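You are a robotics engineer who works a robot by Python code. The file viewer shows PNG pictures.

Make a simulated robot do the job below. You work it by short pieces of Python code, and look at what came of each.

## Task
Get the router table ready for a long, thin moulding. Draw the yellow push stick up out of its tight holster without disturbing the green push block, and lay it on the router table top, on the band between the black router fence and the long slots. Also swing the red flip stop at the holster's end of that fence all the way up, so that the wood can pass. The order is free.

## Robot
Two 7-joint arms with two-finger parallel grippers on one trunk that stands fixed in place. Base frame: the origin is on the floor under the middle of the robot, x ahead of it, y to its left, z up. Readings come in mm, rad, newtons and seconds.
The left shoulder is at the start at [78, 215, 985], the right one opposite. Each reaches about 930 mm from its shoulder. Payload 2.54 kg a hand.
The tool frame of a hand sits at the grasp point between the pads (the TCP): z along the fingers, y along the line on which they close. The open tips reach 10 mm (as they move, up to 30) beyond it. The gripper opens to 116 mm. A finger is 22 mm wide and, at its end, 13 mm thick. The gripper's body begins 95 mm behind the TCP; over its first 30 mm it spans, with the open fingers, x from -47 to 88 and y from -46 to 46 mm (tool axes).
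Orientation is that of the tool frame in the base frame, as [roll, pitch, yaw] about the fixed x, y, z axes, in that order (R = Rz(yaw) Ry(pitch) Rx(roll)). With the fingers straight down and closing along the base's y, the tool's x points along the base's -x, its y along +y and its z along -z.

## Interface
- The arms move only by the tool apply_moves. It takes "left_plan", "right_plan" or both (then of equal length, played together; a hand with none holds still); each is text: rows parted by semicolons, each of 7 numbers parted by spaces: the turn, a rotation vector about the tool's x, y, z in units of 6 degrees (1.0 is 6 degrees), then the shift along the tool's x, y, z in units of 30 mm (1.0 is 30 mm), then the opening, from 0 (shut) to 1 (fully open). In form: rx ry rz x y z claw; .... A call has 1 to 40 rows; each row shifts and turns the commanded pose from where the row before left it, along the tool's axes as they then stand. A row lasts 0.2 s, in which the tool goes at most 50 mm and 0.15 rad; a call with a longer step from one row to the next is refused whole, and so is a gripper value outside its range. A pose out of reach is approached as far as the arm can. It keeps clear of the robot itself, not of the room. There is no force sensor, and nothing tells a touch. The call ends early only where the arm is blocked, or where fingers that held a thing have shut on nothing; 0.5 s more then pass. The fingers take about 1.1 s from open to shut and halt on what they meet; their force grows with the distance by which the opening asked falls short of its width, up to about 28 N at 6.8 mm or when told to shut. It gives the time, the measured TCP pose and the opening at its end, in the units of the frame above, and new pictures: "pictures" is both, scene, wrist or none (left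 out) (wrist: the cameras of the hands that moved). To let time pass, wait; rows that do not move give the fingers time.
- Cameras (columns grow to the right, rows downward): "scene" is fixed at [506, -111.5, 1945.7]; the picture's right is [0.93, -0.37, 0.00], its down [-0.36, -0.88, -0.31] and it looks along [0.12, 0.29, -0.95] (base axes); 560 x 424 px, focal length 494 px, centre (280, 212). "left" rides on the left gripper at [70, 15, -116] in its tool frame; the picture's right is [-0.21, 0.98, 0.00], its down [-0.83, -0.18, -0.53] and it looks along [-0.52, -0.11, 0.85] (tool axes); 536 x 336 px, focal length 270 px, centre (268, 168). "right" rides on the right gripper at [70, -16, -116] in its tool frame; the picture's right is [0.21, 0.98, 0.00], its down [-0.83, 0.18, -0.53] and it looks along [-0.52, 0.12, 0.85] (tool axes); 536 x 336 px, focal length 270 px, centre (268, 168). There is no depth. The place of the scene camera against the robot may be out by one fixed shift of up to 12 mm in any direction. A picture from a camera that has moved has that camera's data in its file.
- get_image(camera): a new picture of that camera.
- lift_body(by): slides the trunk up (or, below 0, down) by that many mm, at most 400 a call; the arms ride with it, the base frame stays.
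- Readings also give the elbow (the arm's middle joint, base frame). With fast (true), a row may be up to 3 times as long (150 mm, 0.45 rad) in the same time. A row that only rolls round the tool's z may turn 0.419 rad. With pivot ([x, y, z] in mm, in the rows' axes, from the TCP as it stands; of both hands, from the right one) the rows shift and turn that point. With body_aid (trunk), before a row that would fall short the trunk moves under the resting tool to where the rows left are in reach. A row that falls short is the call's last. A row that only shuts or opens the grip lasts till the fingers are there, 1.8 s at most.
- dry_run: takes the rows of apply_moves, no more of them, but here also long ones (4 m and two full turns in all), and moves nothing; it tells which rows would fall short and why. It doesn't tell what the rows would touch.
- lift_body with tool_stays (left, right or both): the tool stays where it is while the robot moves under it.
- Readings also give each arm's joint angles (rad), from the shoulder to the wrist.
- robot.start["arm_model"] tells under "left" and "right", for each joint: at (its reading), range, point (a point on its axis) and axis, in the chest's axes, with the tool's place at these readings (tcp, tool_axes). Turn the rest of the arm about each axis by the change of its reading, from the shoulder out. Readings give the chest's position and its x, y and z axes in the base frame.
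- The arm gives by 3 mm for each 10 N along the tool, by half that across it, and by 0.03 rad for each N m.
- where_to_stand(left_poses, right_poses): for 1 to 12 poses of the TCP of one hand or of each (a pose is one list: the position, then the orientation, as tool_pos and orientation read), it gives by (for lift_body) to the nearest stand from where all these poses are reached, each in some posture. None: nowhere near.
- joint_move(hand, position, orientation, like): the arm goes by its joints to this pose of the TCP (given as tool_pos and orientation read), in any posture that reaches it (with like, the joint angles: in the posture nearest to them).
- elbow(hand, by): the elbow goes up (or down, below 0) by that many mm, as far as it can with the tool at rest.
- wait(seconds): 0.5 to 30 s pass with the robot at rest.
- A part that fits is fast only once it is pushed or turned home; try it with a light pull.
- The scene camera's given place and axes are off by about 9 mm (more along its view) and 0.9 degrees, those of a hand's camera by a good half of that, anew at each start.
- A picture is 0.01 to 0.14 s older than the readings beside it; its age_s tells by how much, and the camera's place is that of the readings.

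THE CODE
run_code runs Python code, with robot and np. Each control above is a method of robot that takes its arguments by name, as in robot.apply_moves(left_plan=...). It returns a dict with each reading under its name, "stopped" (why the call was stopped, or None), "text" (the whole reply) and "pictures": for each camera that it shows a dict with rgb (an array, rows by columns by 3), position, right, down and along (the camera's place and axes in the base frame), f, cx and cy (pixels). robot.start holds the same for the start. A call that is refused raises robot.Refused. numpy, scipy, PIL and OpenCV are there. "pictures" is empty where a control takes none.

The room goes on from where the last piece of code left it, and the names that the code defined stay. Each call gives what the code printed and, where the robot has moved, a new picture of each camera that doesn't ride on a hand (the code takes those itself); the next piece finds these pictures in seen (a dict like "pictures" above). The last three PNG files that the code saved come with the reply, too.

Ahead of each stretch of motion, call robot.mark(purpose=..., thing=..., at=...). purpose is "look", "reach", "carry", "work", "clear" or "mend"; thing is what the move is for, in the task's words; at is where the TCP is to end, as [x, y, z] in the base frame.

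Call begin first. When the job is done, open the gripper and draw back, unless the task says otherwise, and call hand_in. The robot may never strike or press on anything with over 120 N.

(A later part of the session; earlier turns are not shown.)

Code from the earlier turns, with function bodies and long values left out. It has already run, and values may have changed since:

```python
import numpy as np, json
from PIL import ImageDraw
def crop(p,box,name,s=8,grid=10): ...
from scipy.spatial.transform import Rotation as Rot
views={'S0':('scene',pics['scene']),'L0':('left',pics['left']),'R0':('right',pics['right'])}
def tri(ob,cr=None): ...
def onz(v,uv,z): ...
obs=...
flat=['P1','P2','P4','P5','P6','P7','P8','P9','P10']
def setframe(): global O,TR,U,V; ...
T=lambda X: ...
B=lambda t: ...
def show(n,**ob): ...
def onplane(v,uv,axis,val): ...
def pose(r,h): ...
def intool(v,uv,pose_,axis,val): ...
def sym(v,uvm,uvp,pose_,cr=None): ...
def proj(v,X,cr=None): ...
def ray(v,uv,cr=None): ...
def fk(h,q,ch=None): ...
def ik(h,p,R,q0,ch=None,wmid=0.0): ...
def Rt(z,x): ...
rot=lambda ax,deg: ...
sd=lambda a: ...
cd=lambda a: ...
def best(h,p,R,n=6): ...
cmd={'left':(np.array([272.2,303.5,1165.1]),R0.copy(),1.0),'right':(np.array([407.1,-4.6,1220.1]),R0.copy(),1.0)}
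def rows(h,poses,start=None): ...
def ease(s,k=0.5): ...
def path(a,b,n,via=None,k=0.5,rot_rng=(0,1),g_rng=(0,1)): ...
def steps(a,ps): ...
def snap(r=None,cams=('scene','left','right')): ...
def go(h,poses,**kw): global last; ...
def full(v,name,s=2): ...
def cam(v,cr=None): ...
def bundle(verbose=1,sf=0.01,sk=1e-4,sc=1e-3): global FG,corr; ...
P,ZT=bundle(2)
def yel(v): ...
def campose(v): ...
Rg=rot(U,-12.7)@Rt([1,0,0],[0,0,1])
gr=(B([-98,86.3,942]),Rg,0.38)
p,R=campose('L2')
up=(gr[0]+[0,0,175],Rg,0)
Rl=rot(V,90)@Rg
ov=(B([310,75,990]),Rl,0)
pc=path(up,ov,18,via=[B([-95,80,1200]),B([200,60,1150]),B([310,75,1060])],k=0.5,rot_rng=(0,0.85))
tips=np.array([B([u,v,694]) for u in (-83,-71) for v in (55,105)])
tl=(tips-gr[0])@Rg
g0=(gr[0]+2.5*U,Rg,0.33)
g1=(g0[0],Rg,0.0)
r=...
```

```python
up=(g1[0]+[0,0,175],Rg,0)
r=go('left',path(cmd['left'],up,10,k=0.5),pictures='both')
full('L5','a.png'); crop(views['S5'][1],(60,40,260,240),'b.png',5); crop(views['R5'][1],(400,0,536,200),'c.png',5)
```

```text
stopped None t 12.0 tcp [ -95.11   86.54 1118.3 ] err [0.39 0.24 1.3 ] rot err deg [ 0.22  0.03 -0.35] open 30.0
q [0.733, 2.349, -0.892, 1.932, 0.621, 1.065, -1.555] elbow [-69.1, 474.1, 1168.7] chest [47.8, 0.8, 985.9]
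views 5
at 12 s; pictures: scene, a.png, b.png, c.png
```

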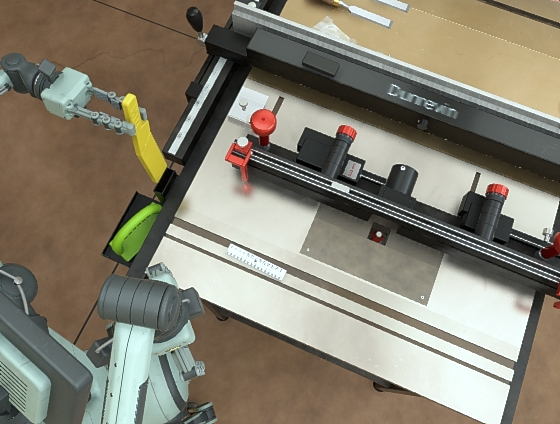

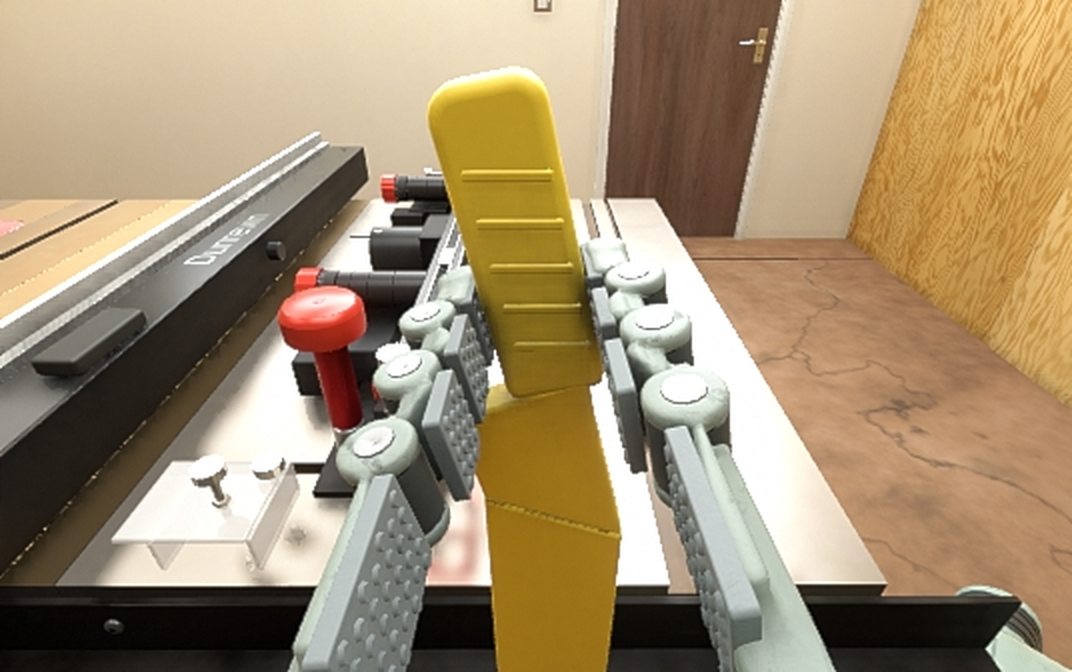

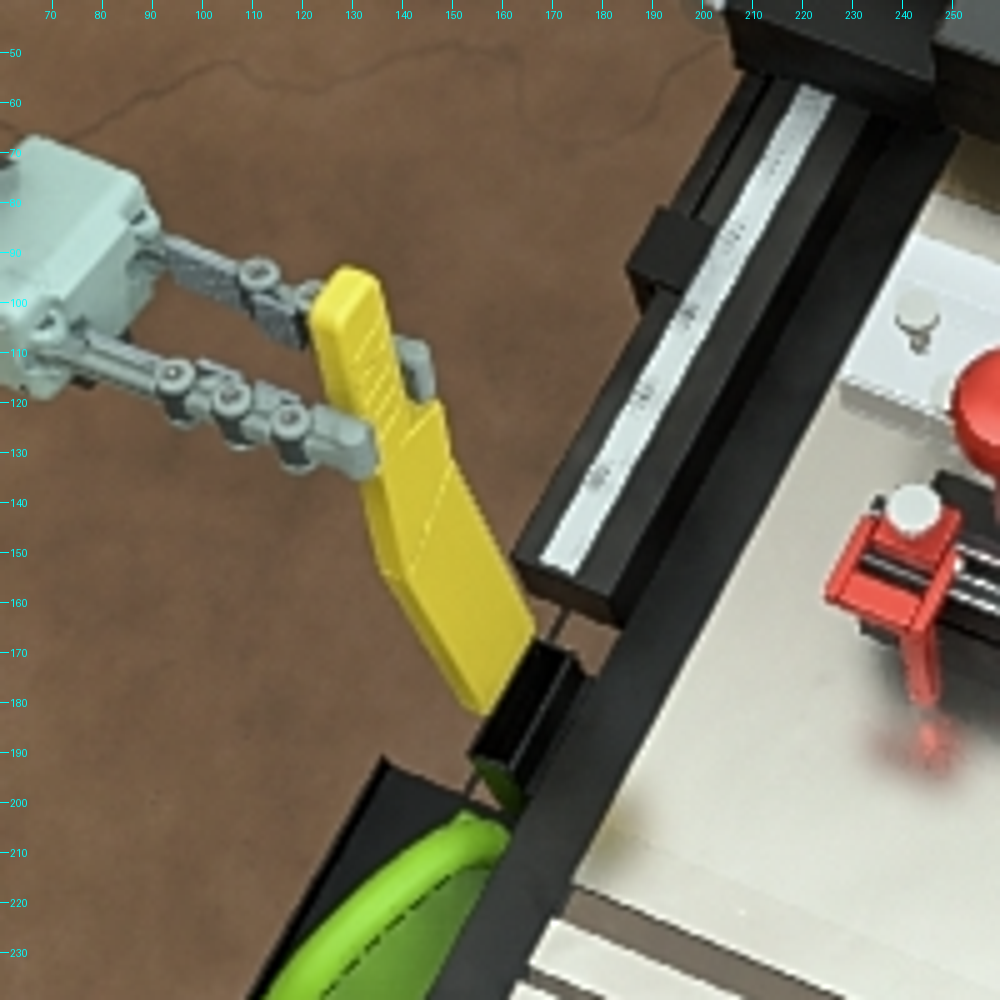

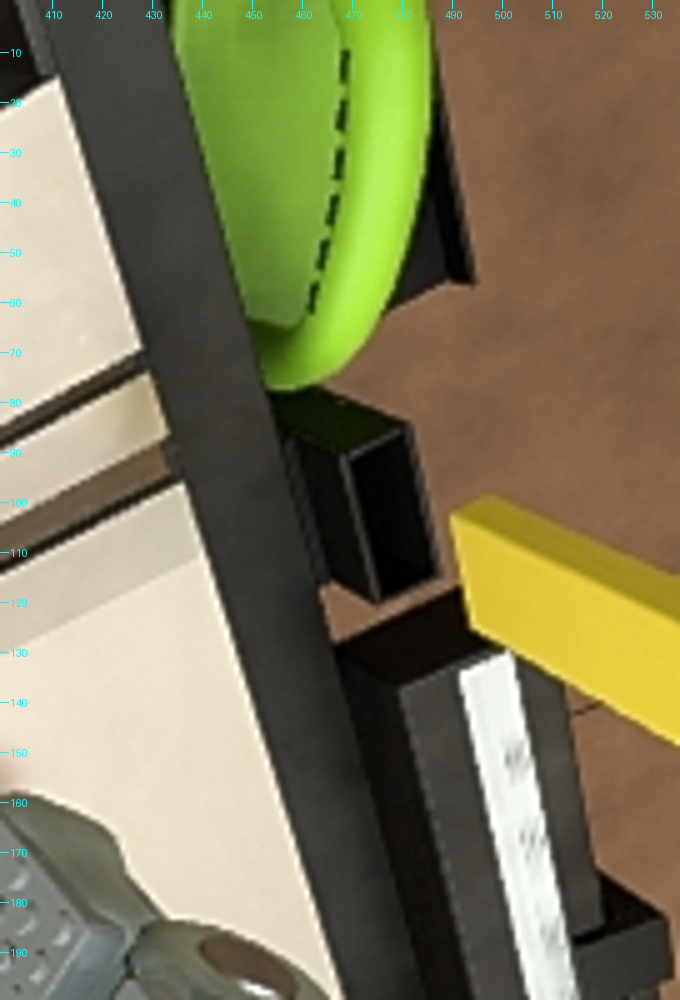

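```python
a=show('tip inner front',R5=(489.5,103),S5=(156.5,182.5)); b=show('tip inner back',R5=(494,126),S5=(166.3,166.5))
tl=(np.array([a,b,a-12*U,b-12*U])-up[0])@Rg
Rl=rot(V,89.5)@Rg
for uu in (325,345,365):
    ov=(B([uu,78,925]),Rl,0)
    pc=path(up,ov,22,via=[B([-80,80,1210]),B([uu-90,65,1140]),B([uu,78,1010])],k=0.6,rot_rng=(0,0.8))
    print(uu,steps(up,pc),robot.dry_run(left_plan=rows('left',pc+path(ov,(B([uu,78,896]),Rl,0),2)+[(B([uu-10,70,1000]),Rl,0)]))['text'])
uu=335
ov=(B([uu,78,925]),Rl,0)
pc=path(up,ov,22,via=[B([-80,80,1210]),B([uu-90,65,1140]),B([uu,78,1010])],k=0.6,rot_rng=(0,0.8))
for ps in pc: print(T(ps[0]),T(ps[0]+tl@ps[1].T)[[0,1]].ravel())
```

```text
tip inner front [-70.43  54.24 875.99] [411.31 374.01 875.99] {'R5': [0.2, -0.1], 'S5': [0.4, 0.1]}
tip inner back [-65.66  96.74 884.01] [444.74 400.68 884.01] {'R5': [0.1, -0.0], 'S5': [0.1, 0.0]}
325 (np.float64(40.70940759681862), 0.11516009571937638) every row is in reach
345 (np.float64(42.42780443319117), 0.11516009571937638) every row is in reach
365 (np.float64(44.30511095113315), 0.11516009571937638) left hand would fall short: row 17, 18, 19, 25 (row 17: joint 4 at its end (1 is at the shoulder); short by 8.0 mm and 0.017 rad; the last pose is in reach with the trunk moved by 50.0 mm; with body_aid the robot looks for a place from which the rows are in reach)
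[ -93.29   85.73 1124.65] [-78.49  53.67 882.79 -73.38  96.17 890.6 ]
[ -87.95   84.92 1133.3 ] [-86.65  52.86 890.99 -81.11  95.36 898.51]
[ -78.12   83.87 1141.8 ] [-93.2   51.81 899.96 -87.17  94.31 907.09]
[ -62.81   82.6  1149.03] [-96.74  50.54 909.1  -90.16  93.04 915.73]
[ -41.52   81.17 1153.99] [-96.27  49.11 917.94 -89.14  91.61 923.97]
[ -14.37   79.65 1155.89] [-91.34  47.59 926.13 -83.67  90.09 931.46]
[  17.96   78.14 1154.21] [-82.    46.08 933.47 -73.83  88.58 937.99]
[  54.24   76.75 1148.66] [-68.77  44.69 939.9  -60.16  87.19 943.51]
[  92.93   75.57 1139.26] [-52.48  43.51 945.43 -43.53  86.01 948.07]
[ 132.29   74.69 1126.26] [-34.2   42.62 950.2  -25.01  85.12 951.81]
[ 170.59   74.14 1110.12] [-15.02  42.08 954.37  -5.7   84.58 954.91]
[ 206.3    73.96 1091.51] [  4.02  41.9  958.11  13.34  84.4  957.58]
[ 238.18   74.1  1071.17] [ 22.05  42.04 961.62  31.25  84.54 960.03]
[ 265.41   74.52 1049.92] [ 38.45  42.46 965.02  47.42  84.95 962.42]
[ 287.57   75.12 1028.56] [ 52.84  43.06 968.45  61.47  85.56 964.9 ]
[ 304.7    75.81 1007.86] [ 65.07  43.75 971.94  73.3   86.25 967.54]
[317.17  76.49 988.46] [ 76.38  44.43 961.29  84.45  86.93 956.59]
[325.6   77.08 970.91] [ 84.81  45.02 943.73  92.88  87.52 939.03]
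[330.78  77.53 955.58] [ 90.    45.47 928.41  98.06  87.97 923.71]
[333.56  77.82 942.75] [ 92.78  45.76 915.57 100.84  88.26 910.87]
[334.74  77.96 932.53] [ 93.96  45.9  905.36 102.02  88.4  900.66]
[335.  78. 925.] [ 94.22  45.94 897.83 102.28  88.44 893.12]
at 12 s; pictures: scene
```

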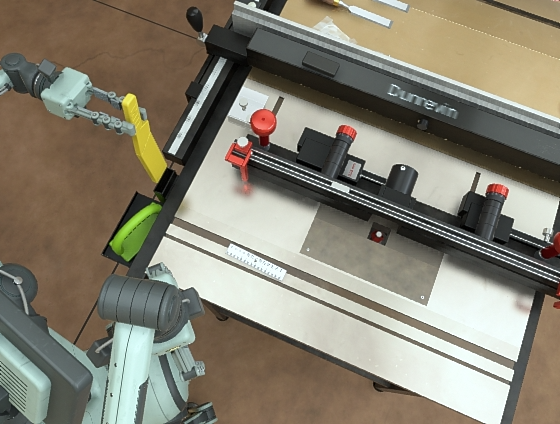

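```python
uu=325
ov=(B([uu,80,920]),Rl,0)
pc=path(up,ov,23,via=[B([-80,80,1205]),B([uu-90,65,1135]),B([uu,80,1005])],k=0.6,rot_rng=(0,0.8))
robot.mark(purpose='carry',thing='yellow push stick',at=B([uu,80,897]).tolist())
r=go('left',pc,pictures='both')
full('L6','a.png'); full('S6','b.png'); full('R6','c.png')
```

```text
stopped None t 19.6 tcp [324.28  79.99 919.6 ] err [-0.72 -0.01 -0.4 ] rot err deg [-0.15 -0.3  -0.01] open 30.0
q [1.876, 0.202, -1.689, 0.723, -1.325, 1.745, -0.04] elbow [406.8, 264.6, 1085.2] chest [47.7, -0.5, 983.9]
views 6
at 20 s; pictures: scene, a.png, b.png, c.png
```

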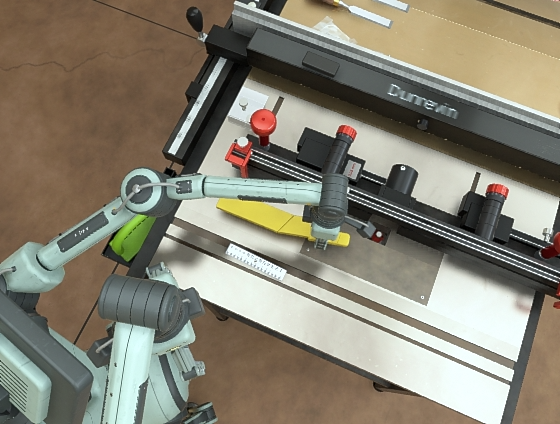

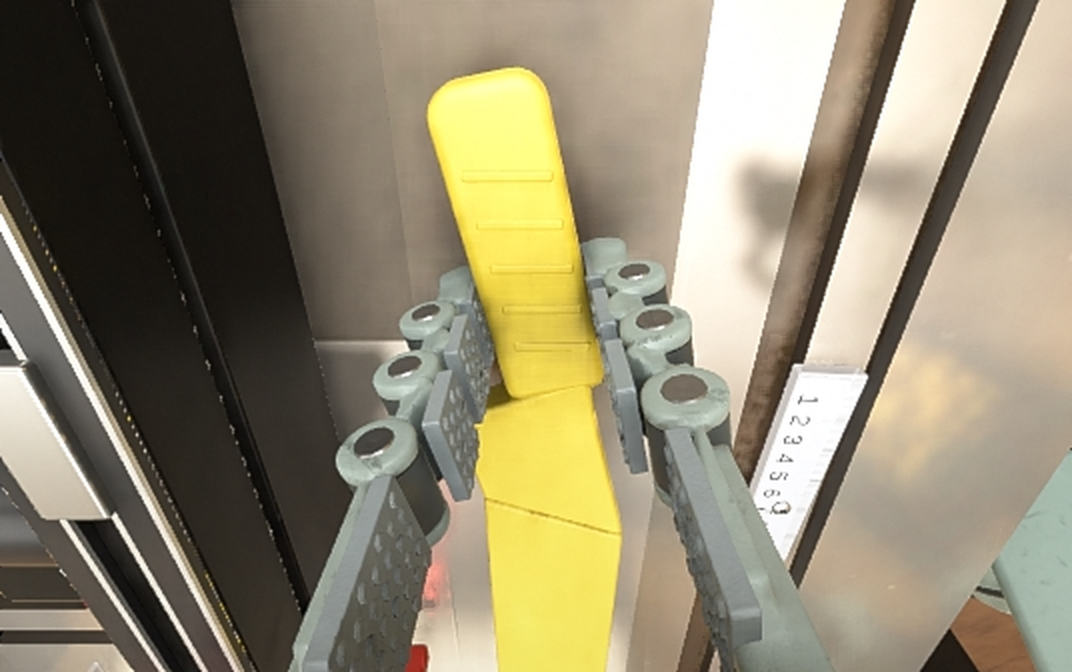

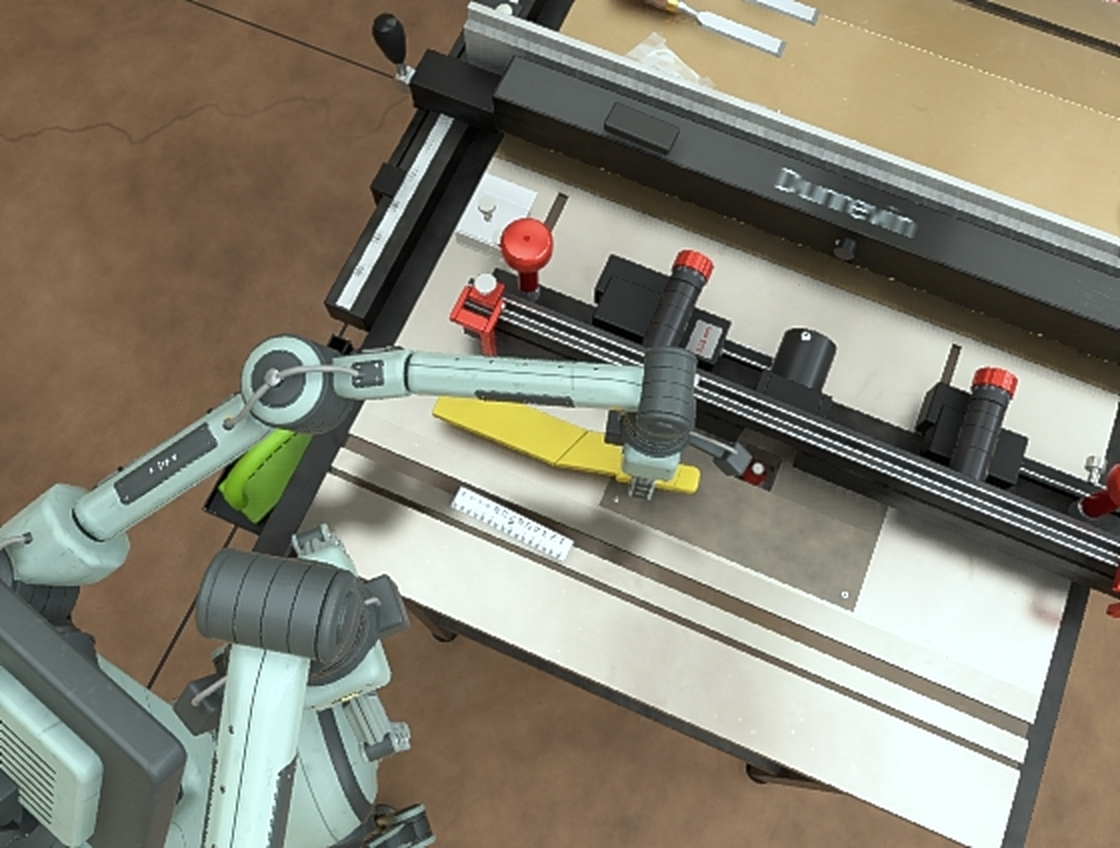

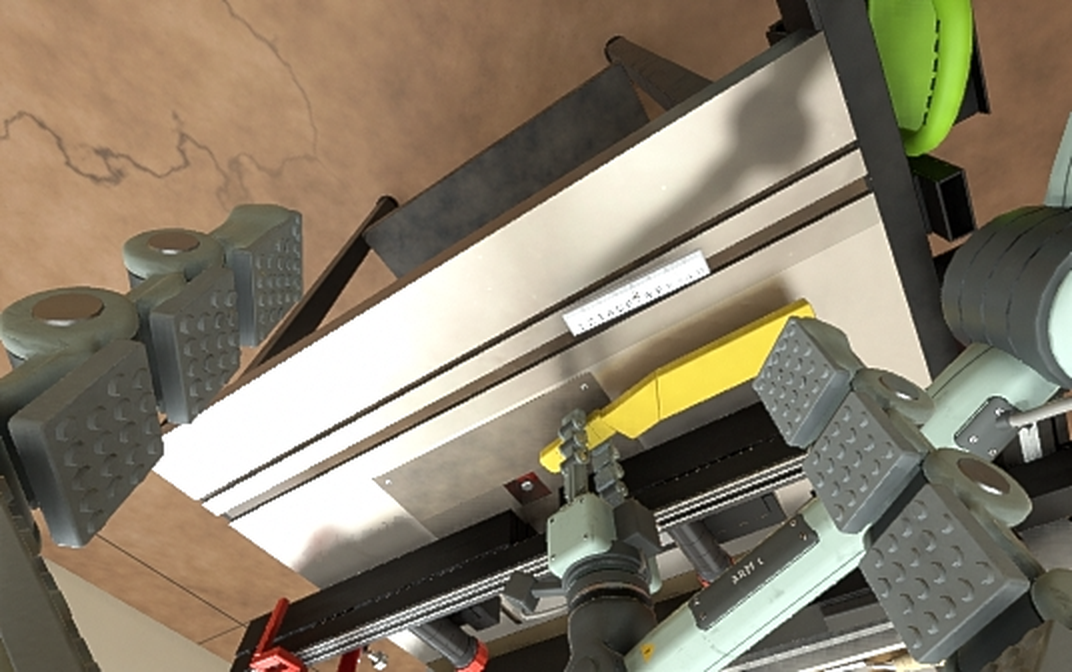

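```python
def overlay(v,lines,name,box=None,s=2):
    p=views[v][1]; box=box or (0,0,p['rgb'].shape[1],p['rgb'].shape[0]); im=crop(p,box,None,s,grid=50 if s<4 else 10); d=ImageDraw.Draw(im)
    for L in lines:
        uv=proj(v,B(np.array(L,float))); d.line([tuple((a-np.array(box[:2])+.5)*s) for a in uv],fill=(0,160,255),width=1)
    im.save(name)
t6=T(P['P6']); print(t6,T(P['P5']),T(P['P9']))
overlay('L6',[[(200,vv,ZT),(420,vv,ZT)] for vv in (0,t6[1],166,T(P['P5'])[1],T(P['P9'])[1])]+[[(t6[0],36,ZT),(t6[0],166,ZT)]],'a.png')
for uv in [(116,2),(157,170),(356,2),(338,150),(422.5,2),(376,180),(457,2),(519,2)]: print(uv,T(onz('L6',uv,ZT)))
for uv in [(279,243),(379,200)]: print(T(onz('R0',uv,ZT)))
crop(views['R6'][1],(260,135,420,245),'b.png',7); crop(views['S6'][1],(205,185,365,265),'c.png',7)
```

```text
[297.03  35.9  867.69] [  0.7  -52.72 867.35] [  0.31 -19.99 867.37]
(116, 2) [397.55 164.84 867.4 ]
(157, 170) [290.68 164.77 867.4 ]
(356, 2) [397.89  34.39 867.4 ]
(338, 150) [307.7   31.83 867.4 ]
(422.5, 2) [397.99  -1.8  867.4 ]
(376, 180) [282.05  -0.76 867.4 ]
(457, 2) [398.04 -20.57 867.4 ]
(519, 2) [398.13 -54.33 867.4 ]
[412.83 165.79 867.4 ]
[161.64 165.28 867.4 ]
at 20 s; pictures: a.png, b.png, c.png
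```

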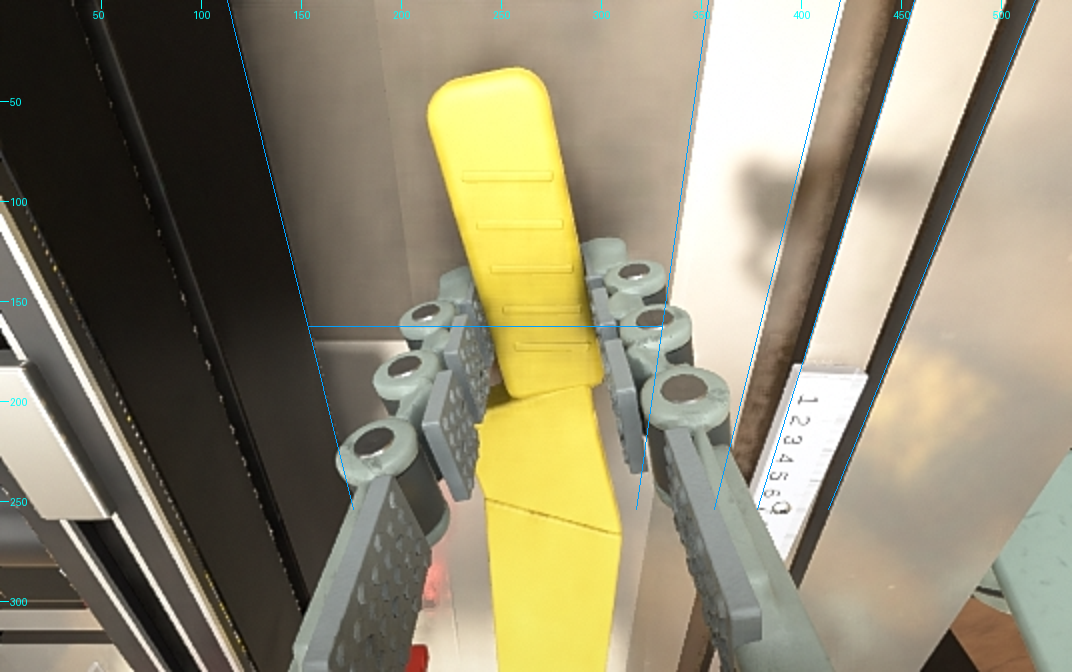

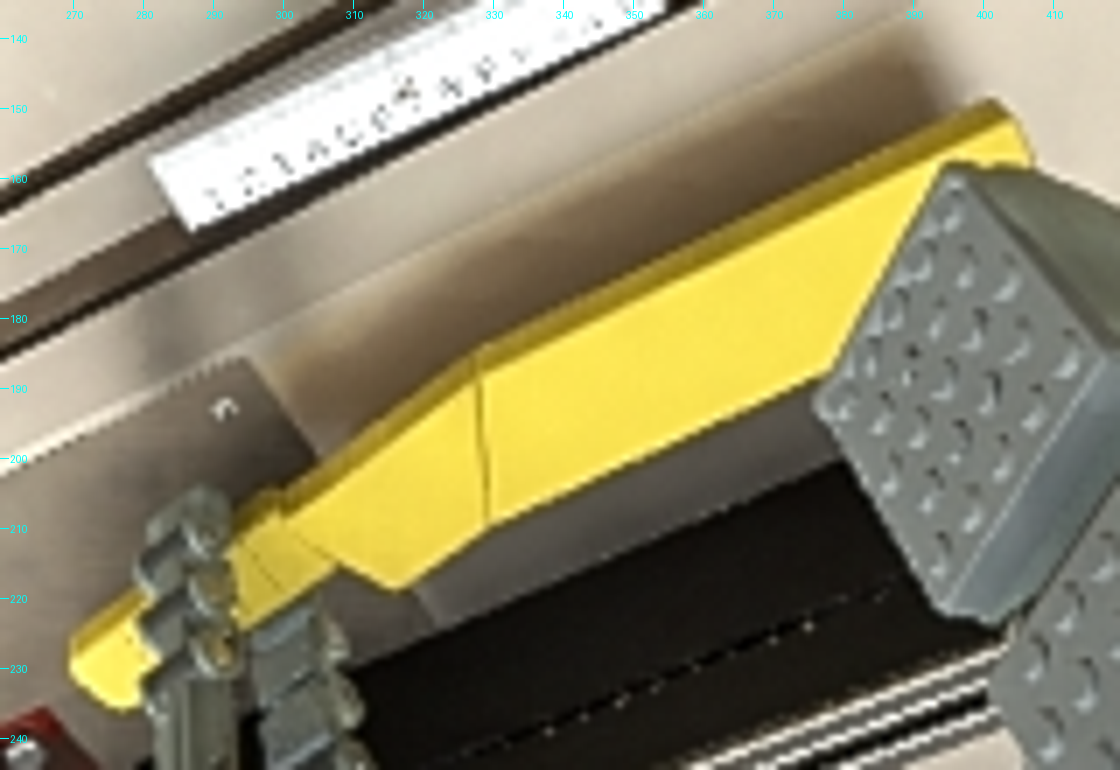

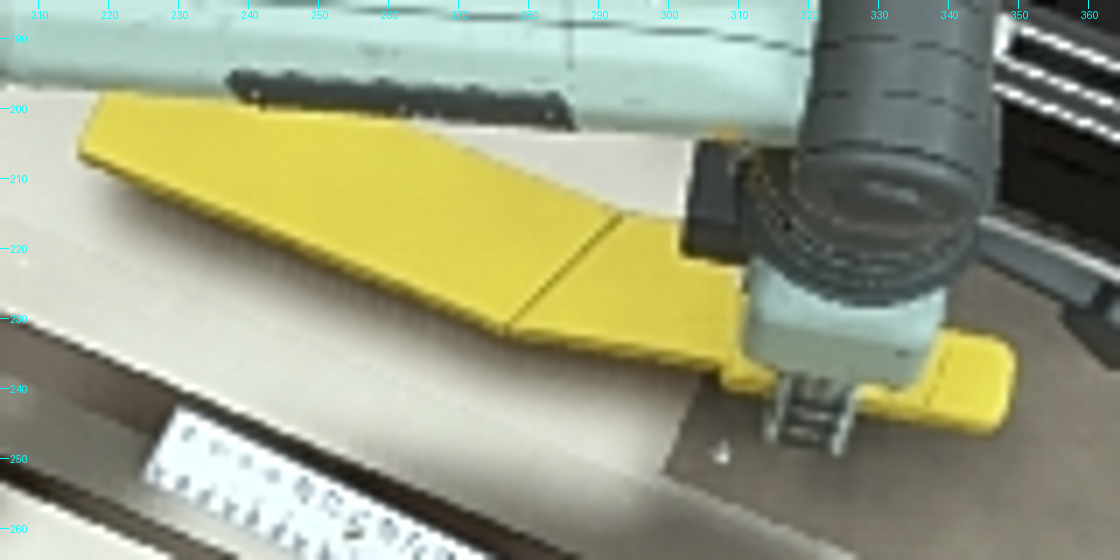

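```python
obs['pf']=dict(L6=(157,170),S0=(319.5,201.5),R0=(322,223.5),L0=(265.5,274.5)); flat.append('pf')
obs['ru1']=dict(L6=(397.5,185.5),S0=(286,269.5),R0=(286.5,167.5))
obs['ru2']=dict(L6=(433.5,187),S0=(281,280.3),R0=(281,157))
obs['P4']['L5']=(334,292); obs['P10']['L5']=(443,291.5); obs['knobR']['L5']=(161,150.5)
obs['P10']['L2']=(503,179); obs['P5']['L2']=(411.5,179.5); obs['fbase']['L2']=(202.5,144.5)
P,ZT=bundle(2); setframe(); print(U,O,T(cmd['left'][0]),T(campose('L6')[0]))
show('tip top',S6=(215.8,205.5),R6=(404,152)); show('mid top',S6=(276.8,231.5),R6=(327.5,187.5),L6=(310,267))
crop(views['L6'][1],(380,160,460,220),'a.png',8); crop(views['L5'][1],(310,270,460,310),'b.png',8); crop(views['L2'][1],(390,160,520,200),'c.png',8)
```

```text
cost 47.21038274143044 table z 868.4640950375862 +- 0.7515388980211626 finger [ 10.38  59.12   9.75 -13.03 -20.16 -37.21 -44.28 -61.29] P4 [421.94 286.88 868.21]
  scene [ 6.34  0.24 -0.64] [-0.09  0.4  -0.47] [-0.32  0.  ] [-0. -0.]
  left [-1.07  0.99 -1.74] [ 0.71 -0.02  0.02] [-0.71 -0.  ] [-0. -0.]
  right [-2.49  2.99 15.69] [ 0.25 -0.37 -0.53] [-0.08  0.  ] [-0.  0.]
L0 [-0.02  0.35  0.75] [-0.01 -0.02  0.03]
L1 [ 0.29  0.05 -1.2 ] [-0.06  0.05  0.02]
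L2 [ 0.09 -0.33  0.03] [0.06 0.03 0.  ]
L5 [-0.21  0.06 -0.37] [-0.02 -0.07 -0.04]
L6 [ 0.36 -0.38  0.07] [0.05 0.05 0.01]
R0 [0.08 0.02 0.26] [-0.04  0.    0.02]
P1 [676.38 102.16 868.43] {'S0': [0.1, -0.1], 'L0': [-0.2, 0.0], 'R0': [0.1, -0.1]}
P2 [867.61 -89.2  868.64] {'S0': [0.2, -0.1], 'L0': [0.2, -0.1], 'R0': [-0.1, -0.4]}
P3 [840.7   76.12 865.38] {'S0': [0.1, 0.2], 'L0': [-0.1, -0.2], 'R0': [0.2, 0.2]}
P4 [421.94 286.88 868.21] {'S0': [0.2, -0.6], 'L0': [0.3, 0.4], 'R0': [-0.1, -0.1], 'L1': [0.3, -0.0], 'L5': [0.2, 0.1]}
P5 [384.88 249.09 868.25] {'S0': [-0.5, 0.2], 'L0': [0.1, 0.0], 'R0': [0.0, -0.0], 'L2': [-0.1, -0.2]}
P6 [656.68 102.63 868.78] {'S0': [0.1, -0.2], 'L0': [-0.1, -0.1], 'R0': [-0.1, 0.0], 'L1': [0.1, 0.4]}
P7 [ 867.99 -108.44  868.49] {'S0': [-0.1, -0.3], 'L0': [-0.1, -0.0], 'R0': [-0.4, -0.1], 'L1': [-0.1, 0.1]}
P8 [488.55 244.18 868.45] {'S0': [-0.1, -0.0], 'L0': [0.1, 0.1], 'R0': [-0.1, -0.1]}
P9 [407.87 272.46 868.43] {'S0': [0.1, -0.0], 'L0': [0.1, 0.2], 'R0': [0.0, -0.3]}
P10 [321.62 185.6  868.43] {'L0': [0.0, 0.2], 'R0': [-0.1, 0.5], 'L1': [0.3, 0.1], 'L5': [0.0, -0.0], 'L2': [0.1, 0.1]}
knobR [ 675.01  369.26 1012.25] {'S0': [-0.1, 0.6], 'L0': [-0.5, -0.2], 'L1': [-0.2, -0.2], 'L5': [-0.4, -0.0]}
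knobW [619.45 349.2  986.33] {'S0': [-0.0, -0.2], 'L0': [-0.1, -0.0], 'L1': [0.0, 0.0]}
tapeA [456.05 457.4  846.7 ] {'S0': [0.1, 0.0], 'L0': [-0.7, -0.2], 'R0': [0.2, -0.5], 'L1': [-0.4, -0.2]}
tapeB [468.93 444.32 846.99] {'S0': [0.0, -0.4], 'L0': [0.0, -0.2], 'R0': [-0.1, 0.4], 'L1': [0.2, 0.1]}
fbase [588.04 352.79 870.72] {'L1': [-0.2, -0.0], 'L0': [-0.1, -0.2], 'L2': [0.1, -0.1]}
hfo [390.88 381.78 827.23] {'L1': [-0.0, -0.1], 'L0': [0.2, -0.3], 'R0': [-0.1, 0.3], 'S0': [-0.2, 0.3]}
hbo [440.3  430.03 825.69] {'L1': [0.2, 0.1], 'L0': [0.2, 0.4]}
pf [745.21 194.2  868.54] {'L6': [0.1, -0.1], 'S0': [0.2, 0.7], 'R0': [0.5, -0.0], 'L0': [0.6, 0.3]}
ru1 [613.43  75.01 875.28] {'L6': [0.1, -0.1], 'S0': [0.2, -0.0], 'R0': [0.6, -0.0]}
ru2 [593.47  56.99 875.35] {'L6': [-0.1, 0.1], 'S0': [-0.2, 0.0], 'R0': [-0.3, 0.1]}
[ 0.71 -0.71  0.  ] [421.94 286.88   0.  ] [326.32  79.78 920.  ] [326.89  80.65 919.61]
tip top [ 85.96  50.8  903.27] [518.65 262.03 903.27] {'S6': [0.1, 0.0], 'R6': [0.1, -0.0]}
mid top [233.81  49.79 905.94] [622.49 156.79 905.94] {'S6': [-0.4, -0.5], 'R6': [0.5, 0.6], 'L6': [0.3, -0.3]}
at 20 s; pictures: a.png, b.png, c.png
```

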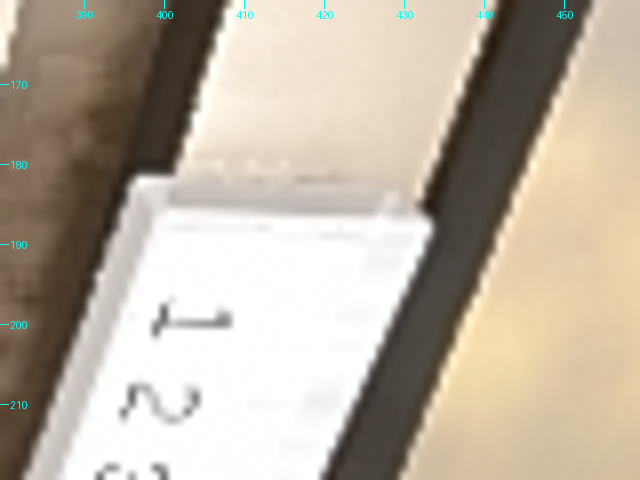

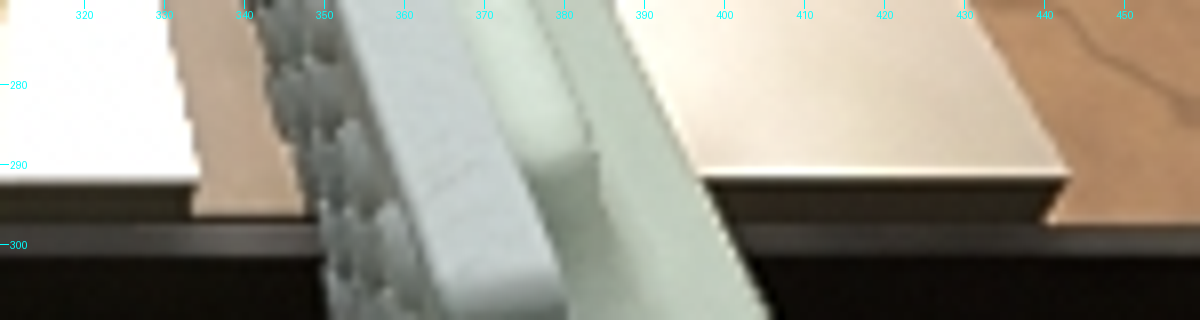

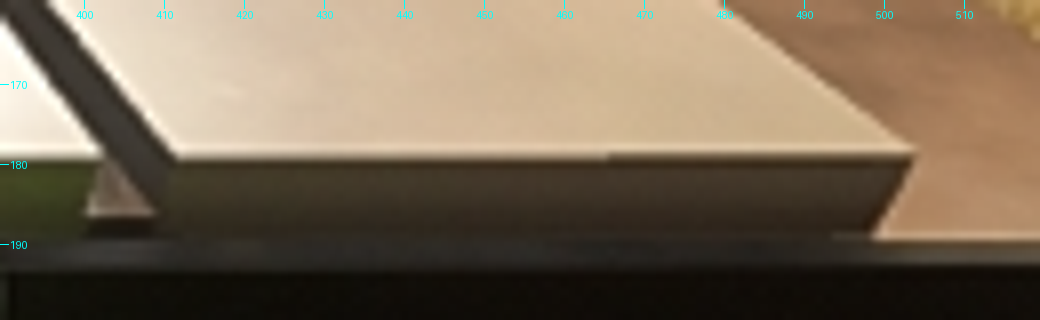

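```python
dn=(cmd['left'][0]+[0,0,-21.5],Rl,0)
robot.mark(purpose='carry',thing='yellow push stick',at=dn[0].tolist())
r=go('left',path(cmd['left'],dn,5,k=0.9),pictures='both')
print(T(campose('L7')[0]))
robot.mark(purpose='clear',thing='yellow push stick',at=dn[0].tolist())
r=go('left',[(dn[0],Rl,0.45)],pictures='both')
full('L7','a.png'); full('L8','b.png'); crop(views['L4'][1],(150,55,250,180),'c.png',8)
```

```text
stopped None t 21.0 tcp [325.31  79.35 900.4 ] err [-1.01 -0.43  1.9 ] rot err deg [-0.07  0.13 -0.01] open 30.0
q [1.852, 0.218, -1.695, 0.763, -1.332, 1.719, -0.019] elbow [412.0, 271.3, 1079.5] chest [47.5, -0.7, 984.0]
views 7
[326.42  79.67 899.92]
stopped None t 21.7 tcp [325.87  78.5  899.  ] err [-0.44 -1.28  0.5 ] rot err deg [-0.07  0.13 -0.01] open 51.7
q [1.85, 0.218, -1.695, 0.764, -1.333, 1.719, -0.017] elbow [412.3, 273.2, 1078.5] chest [47.5, -0.6, 983.9]
views 8
at 22 s; pictures: scene, a.png, b.png, c.png
```

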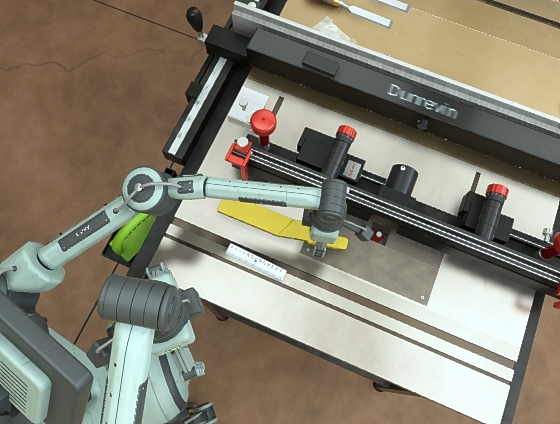

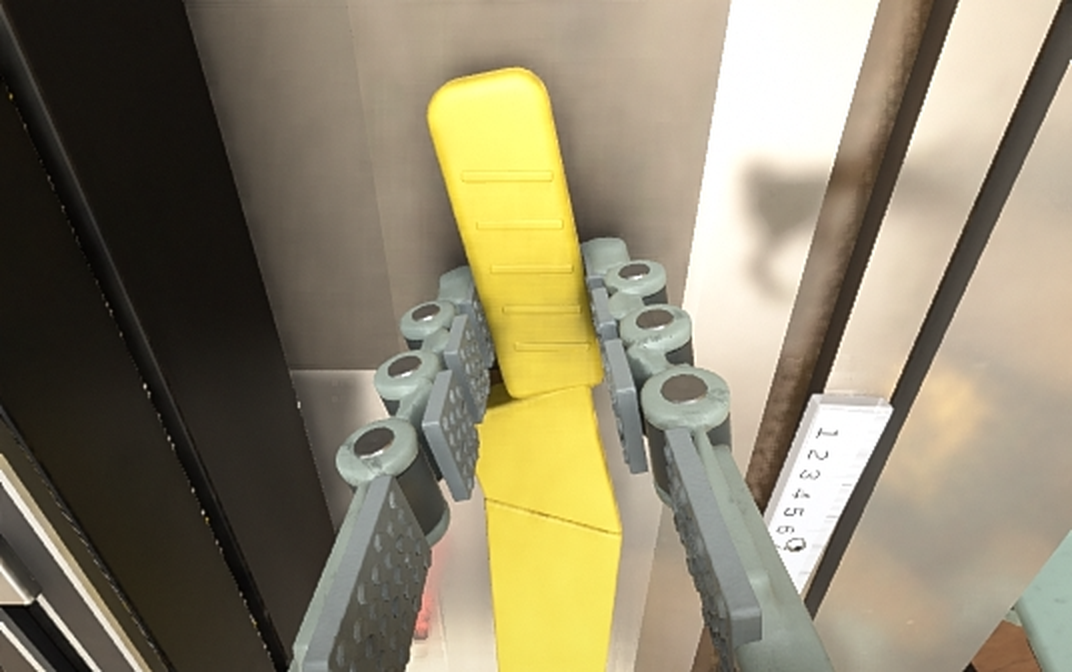

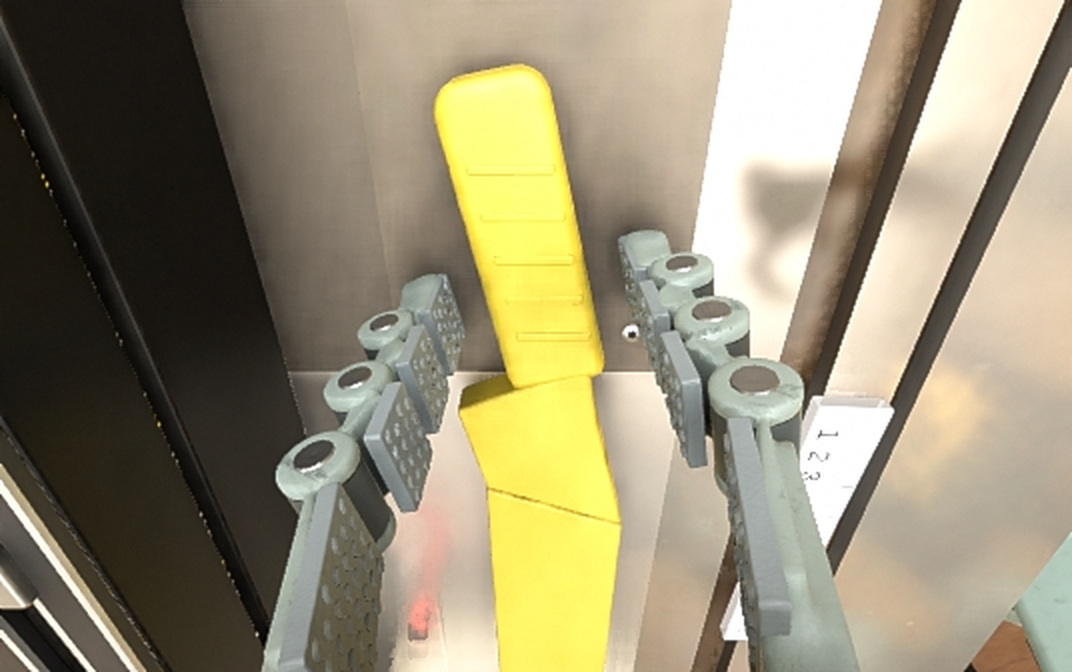

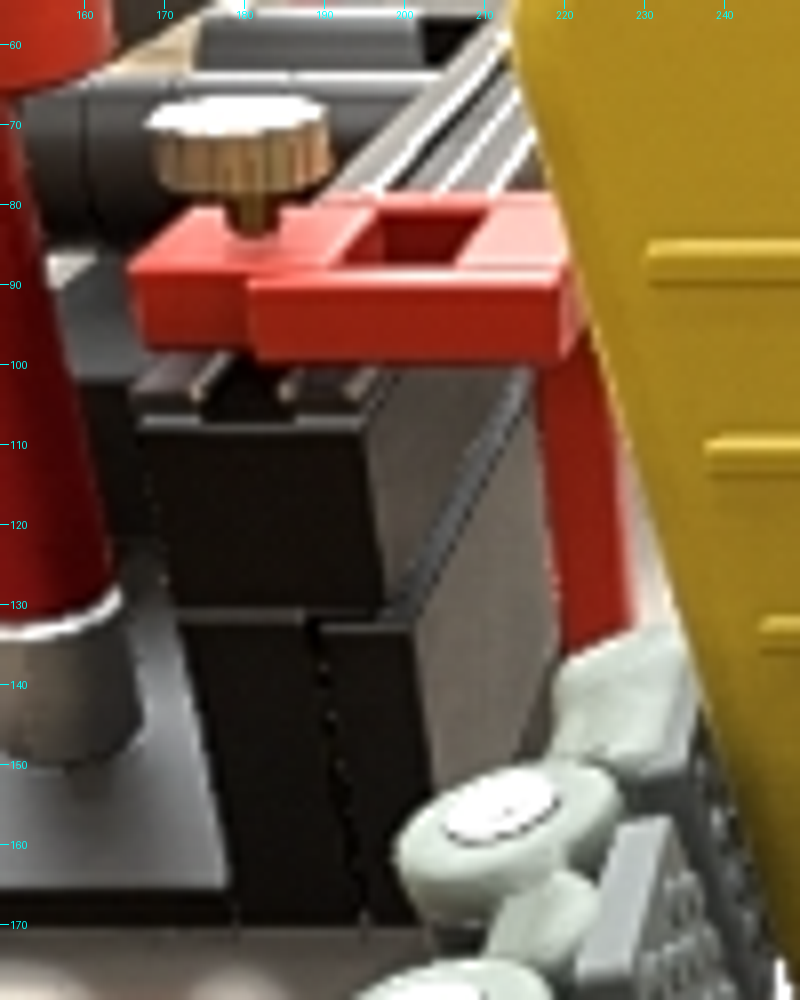

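```python
show('A front top',S0=(224.8,158.8),L0=(321.5,251),L1=(225.3,52.3),L4=(219.3,90.3))
show('A front bot',L0=(322.5,245.8),L1=(225.8,61.3),L4=(220,99.6))
show('A back top',S0=(232.5,143),L0=(341.5,260),L1=(192.3,52.5),L4=(180.5,90.3))
show('A back bot',L1=(193.3,61.3),L4=(181.7,99.6))
show('block back top',L0=(346.8,265),L1=(179.6,51.5),L4=(165.7,88))
show('B top',S0=(243,165.8),L0=(307,265),L1=(229.3,45.6))
show('fence top front',L1=(203.8,67.7),L4=(194.8,108))
print(T(P['knobW']),T(P['knobR']))
for v,uv in [('L1',(225.8,110)),('L1',(233.3,110)),('L2',(218.7,123.3)),('L2',(227.3,123.3)),('L1',(221.7,62)),('L4',(216.3,101))]: print(v,uv,onplane(v,uv,0,109))
for uv in [(240,170),(246,168),(242,179.5),(247.3,178.5)]: print(uv,onplane('S0',uv,1,138.5),onplane('S0',uv,1,147.5))
for uu_ in (117,119,121): print('pin',onplane('S0',(250.8,152.3),0,uu_))
crop(views['L2'][1],(150,25,240,130),'a.png',9); crop(views['S8'][1],(215,125,265,195),'b.png',14); crop(views['L0'][1],(295,220,355,290),'c.png',14)
```

```text
A front top [ 75.35 138.06 969.17] [572.84 331.24 969.17] {'S0': [0.6, 0.0], 'L0': [0.8, 0.2], 'L1': [0.6, -0.6], 'L4': [0.1, 0.6]}
A front bot [ 73.18 138.32 959.36] [571.49 332.97 959.36] {'L0': [-0.2, 0.2], 'L1': [0.3, -1.0], 'L4': [-0.3, 1.0]}
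A back top [ 74.05 179.29 969.52] [601.07 361.32 969.52] {'S0': [0.4, -0.4], 'L0': [0.0, -0.3], 'L1': [0.4, -0.8], 'L4': [-0.2, 0.6]}
A back bot [ 88.13 183.9  955.71] [614.29 354.63 955.71] {'L1': [0.1, 0.0], 'L4': [-0.1, -0.0]}
block back top [ 80.26 196.89 969.87] [617.9  369.38 969.87] {'L0': [0.1, 0.4], 'L1': [0.4, -0.8], 'L4': [-0.2, 0.9]}
B top [117.24 138.03 970.43] [602.44 301.61 970.43] {'S0': [0.0, -0.1], 'L0': [0.5, 0.5], 'L1': [0.5, 0.3]}
fence top front [ 78.21 168.18 949.42] [596.16 350.52 949.42] {'L1': [0.6, 0.1], 'L4': [-0.5, -0.1]}
[ 95.62 183.71 986.33] [ 120.73  237.18 1012.25]
L1 (225.8, 110) [109.   150.2  881.27]
L1 (233.3, 110) [109.   138.69 881.22]
L2 (218.7, 123.3) [109.   149.65 882.02]
L2 (227.3, 123.3) [109.   138.57 882.03]
L1 (221.7, 62) [109.   149.91 950.92]
L4 (216.3, 101) [109.   148.77 947.46]
(240, 170) [107.33 138.5  936.49] [101.31 147.5  911.16]
(246, 168) [123.55 138.5  963.  ] [117.94 147.5  938.33]
(242, 179.5) [108.31 138.5  880.67] [102.32 147.5  853.94]
(247.3, 178.5) [123.05 138.5  901.59] [117.43 147.5  875.39]
pin [117.   177.78 959.76]
pin [119.   174.32 968.33]
pin [121.   170.86 976.9 ]
at 22 s; pictures: a.png, b.png, c.png
```

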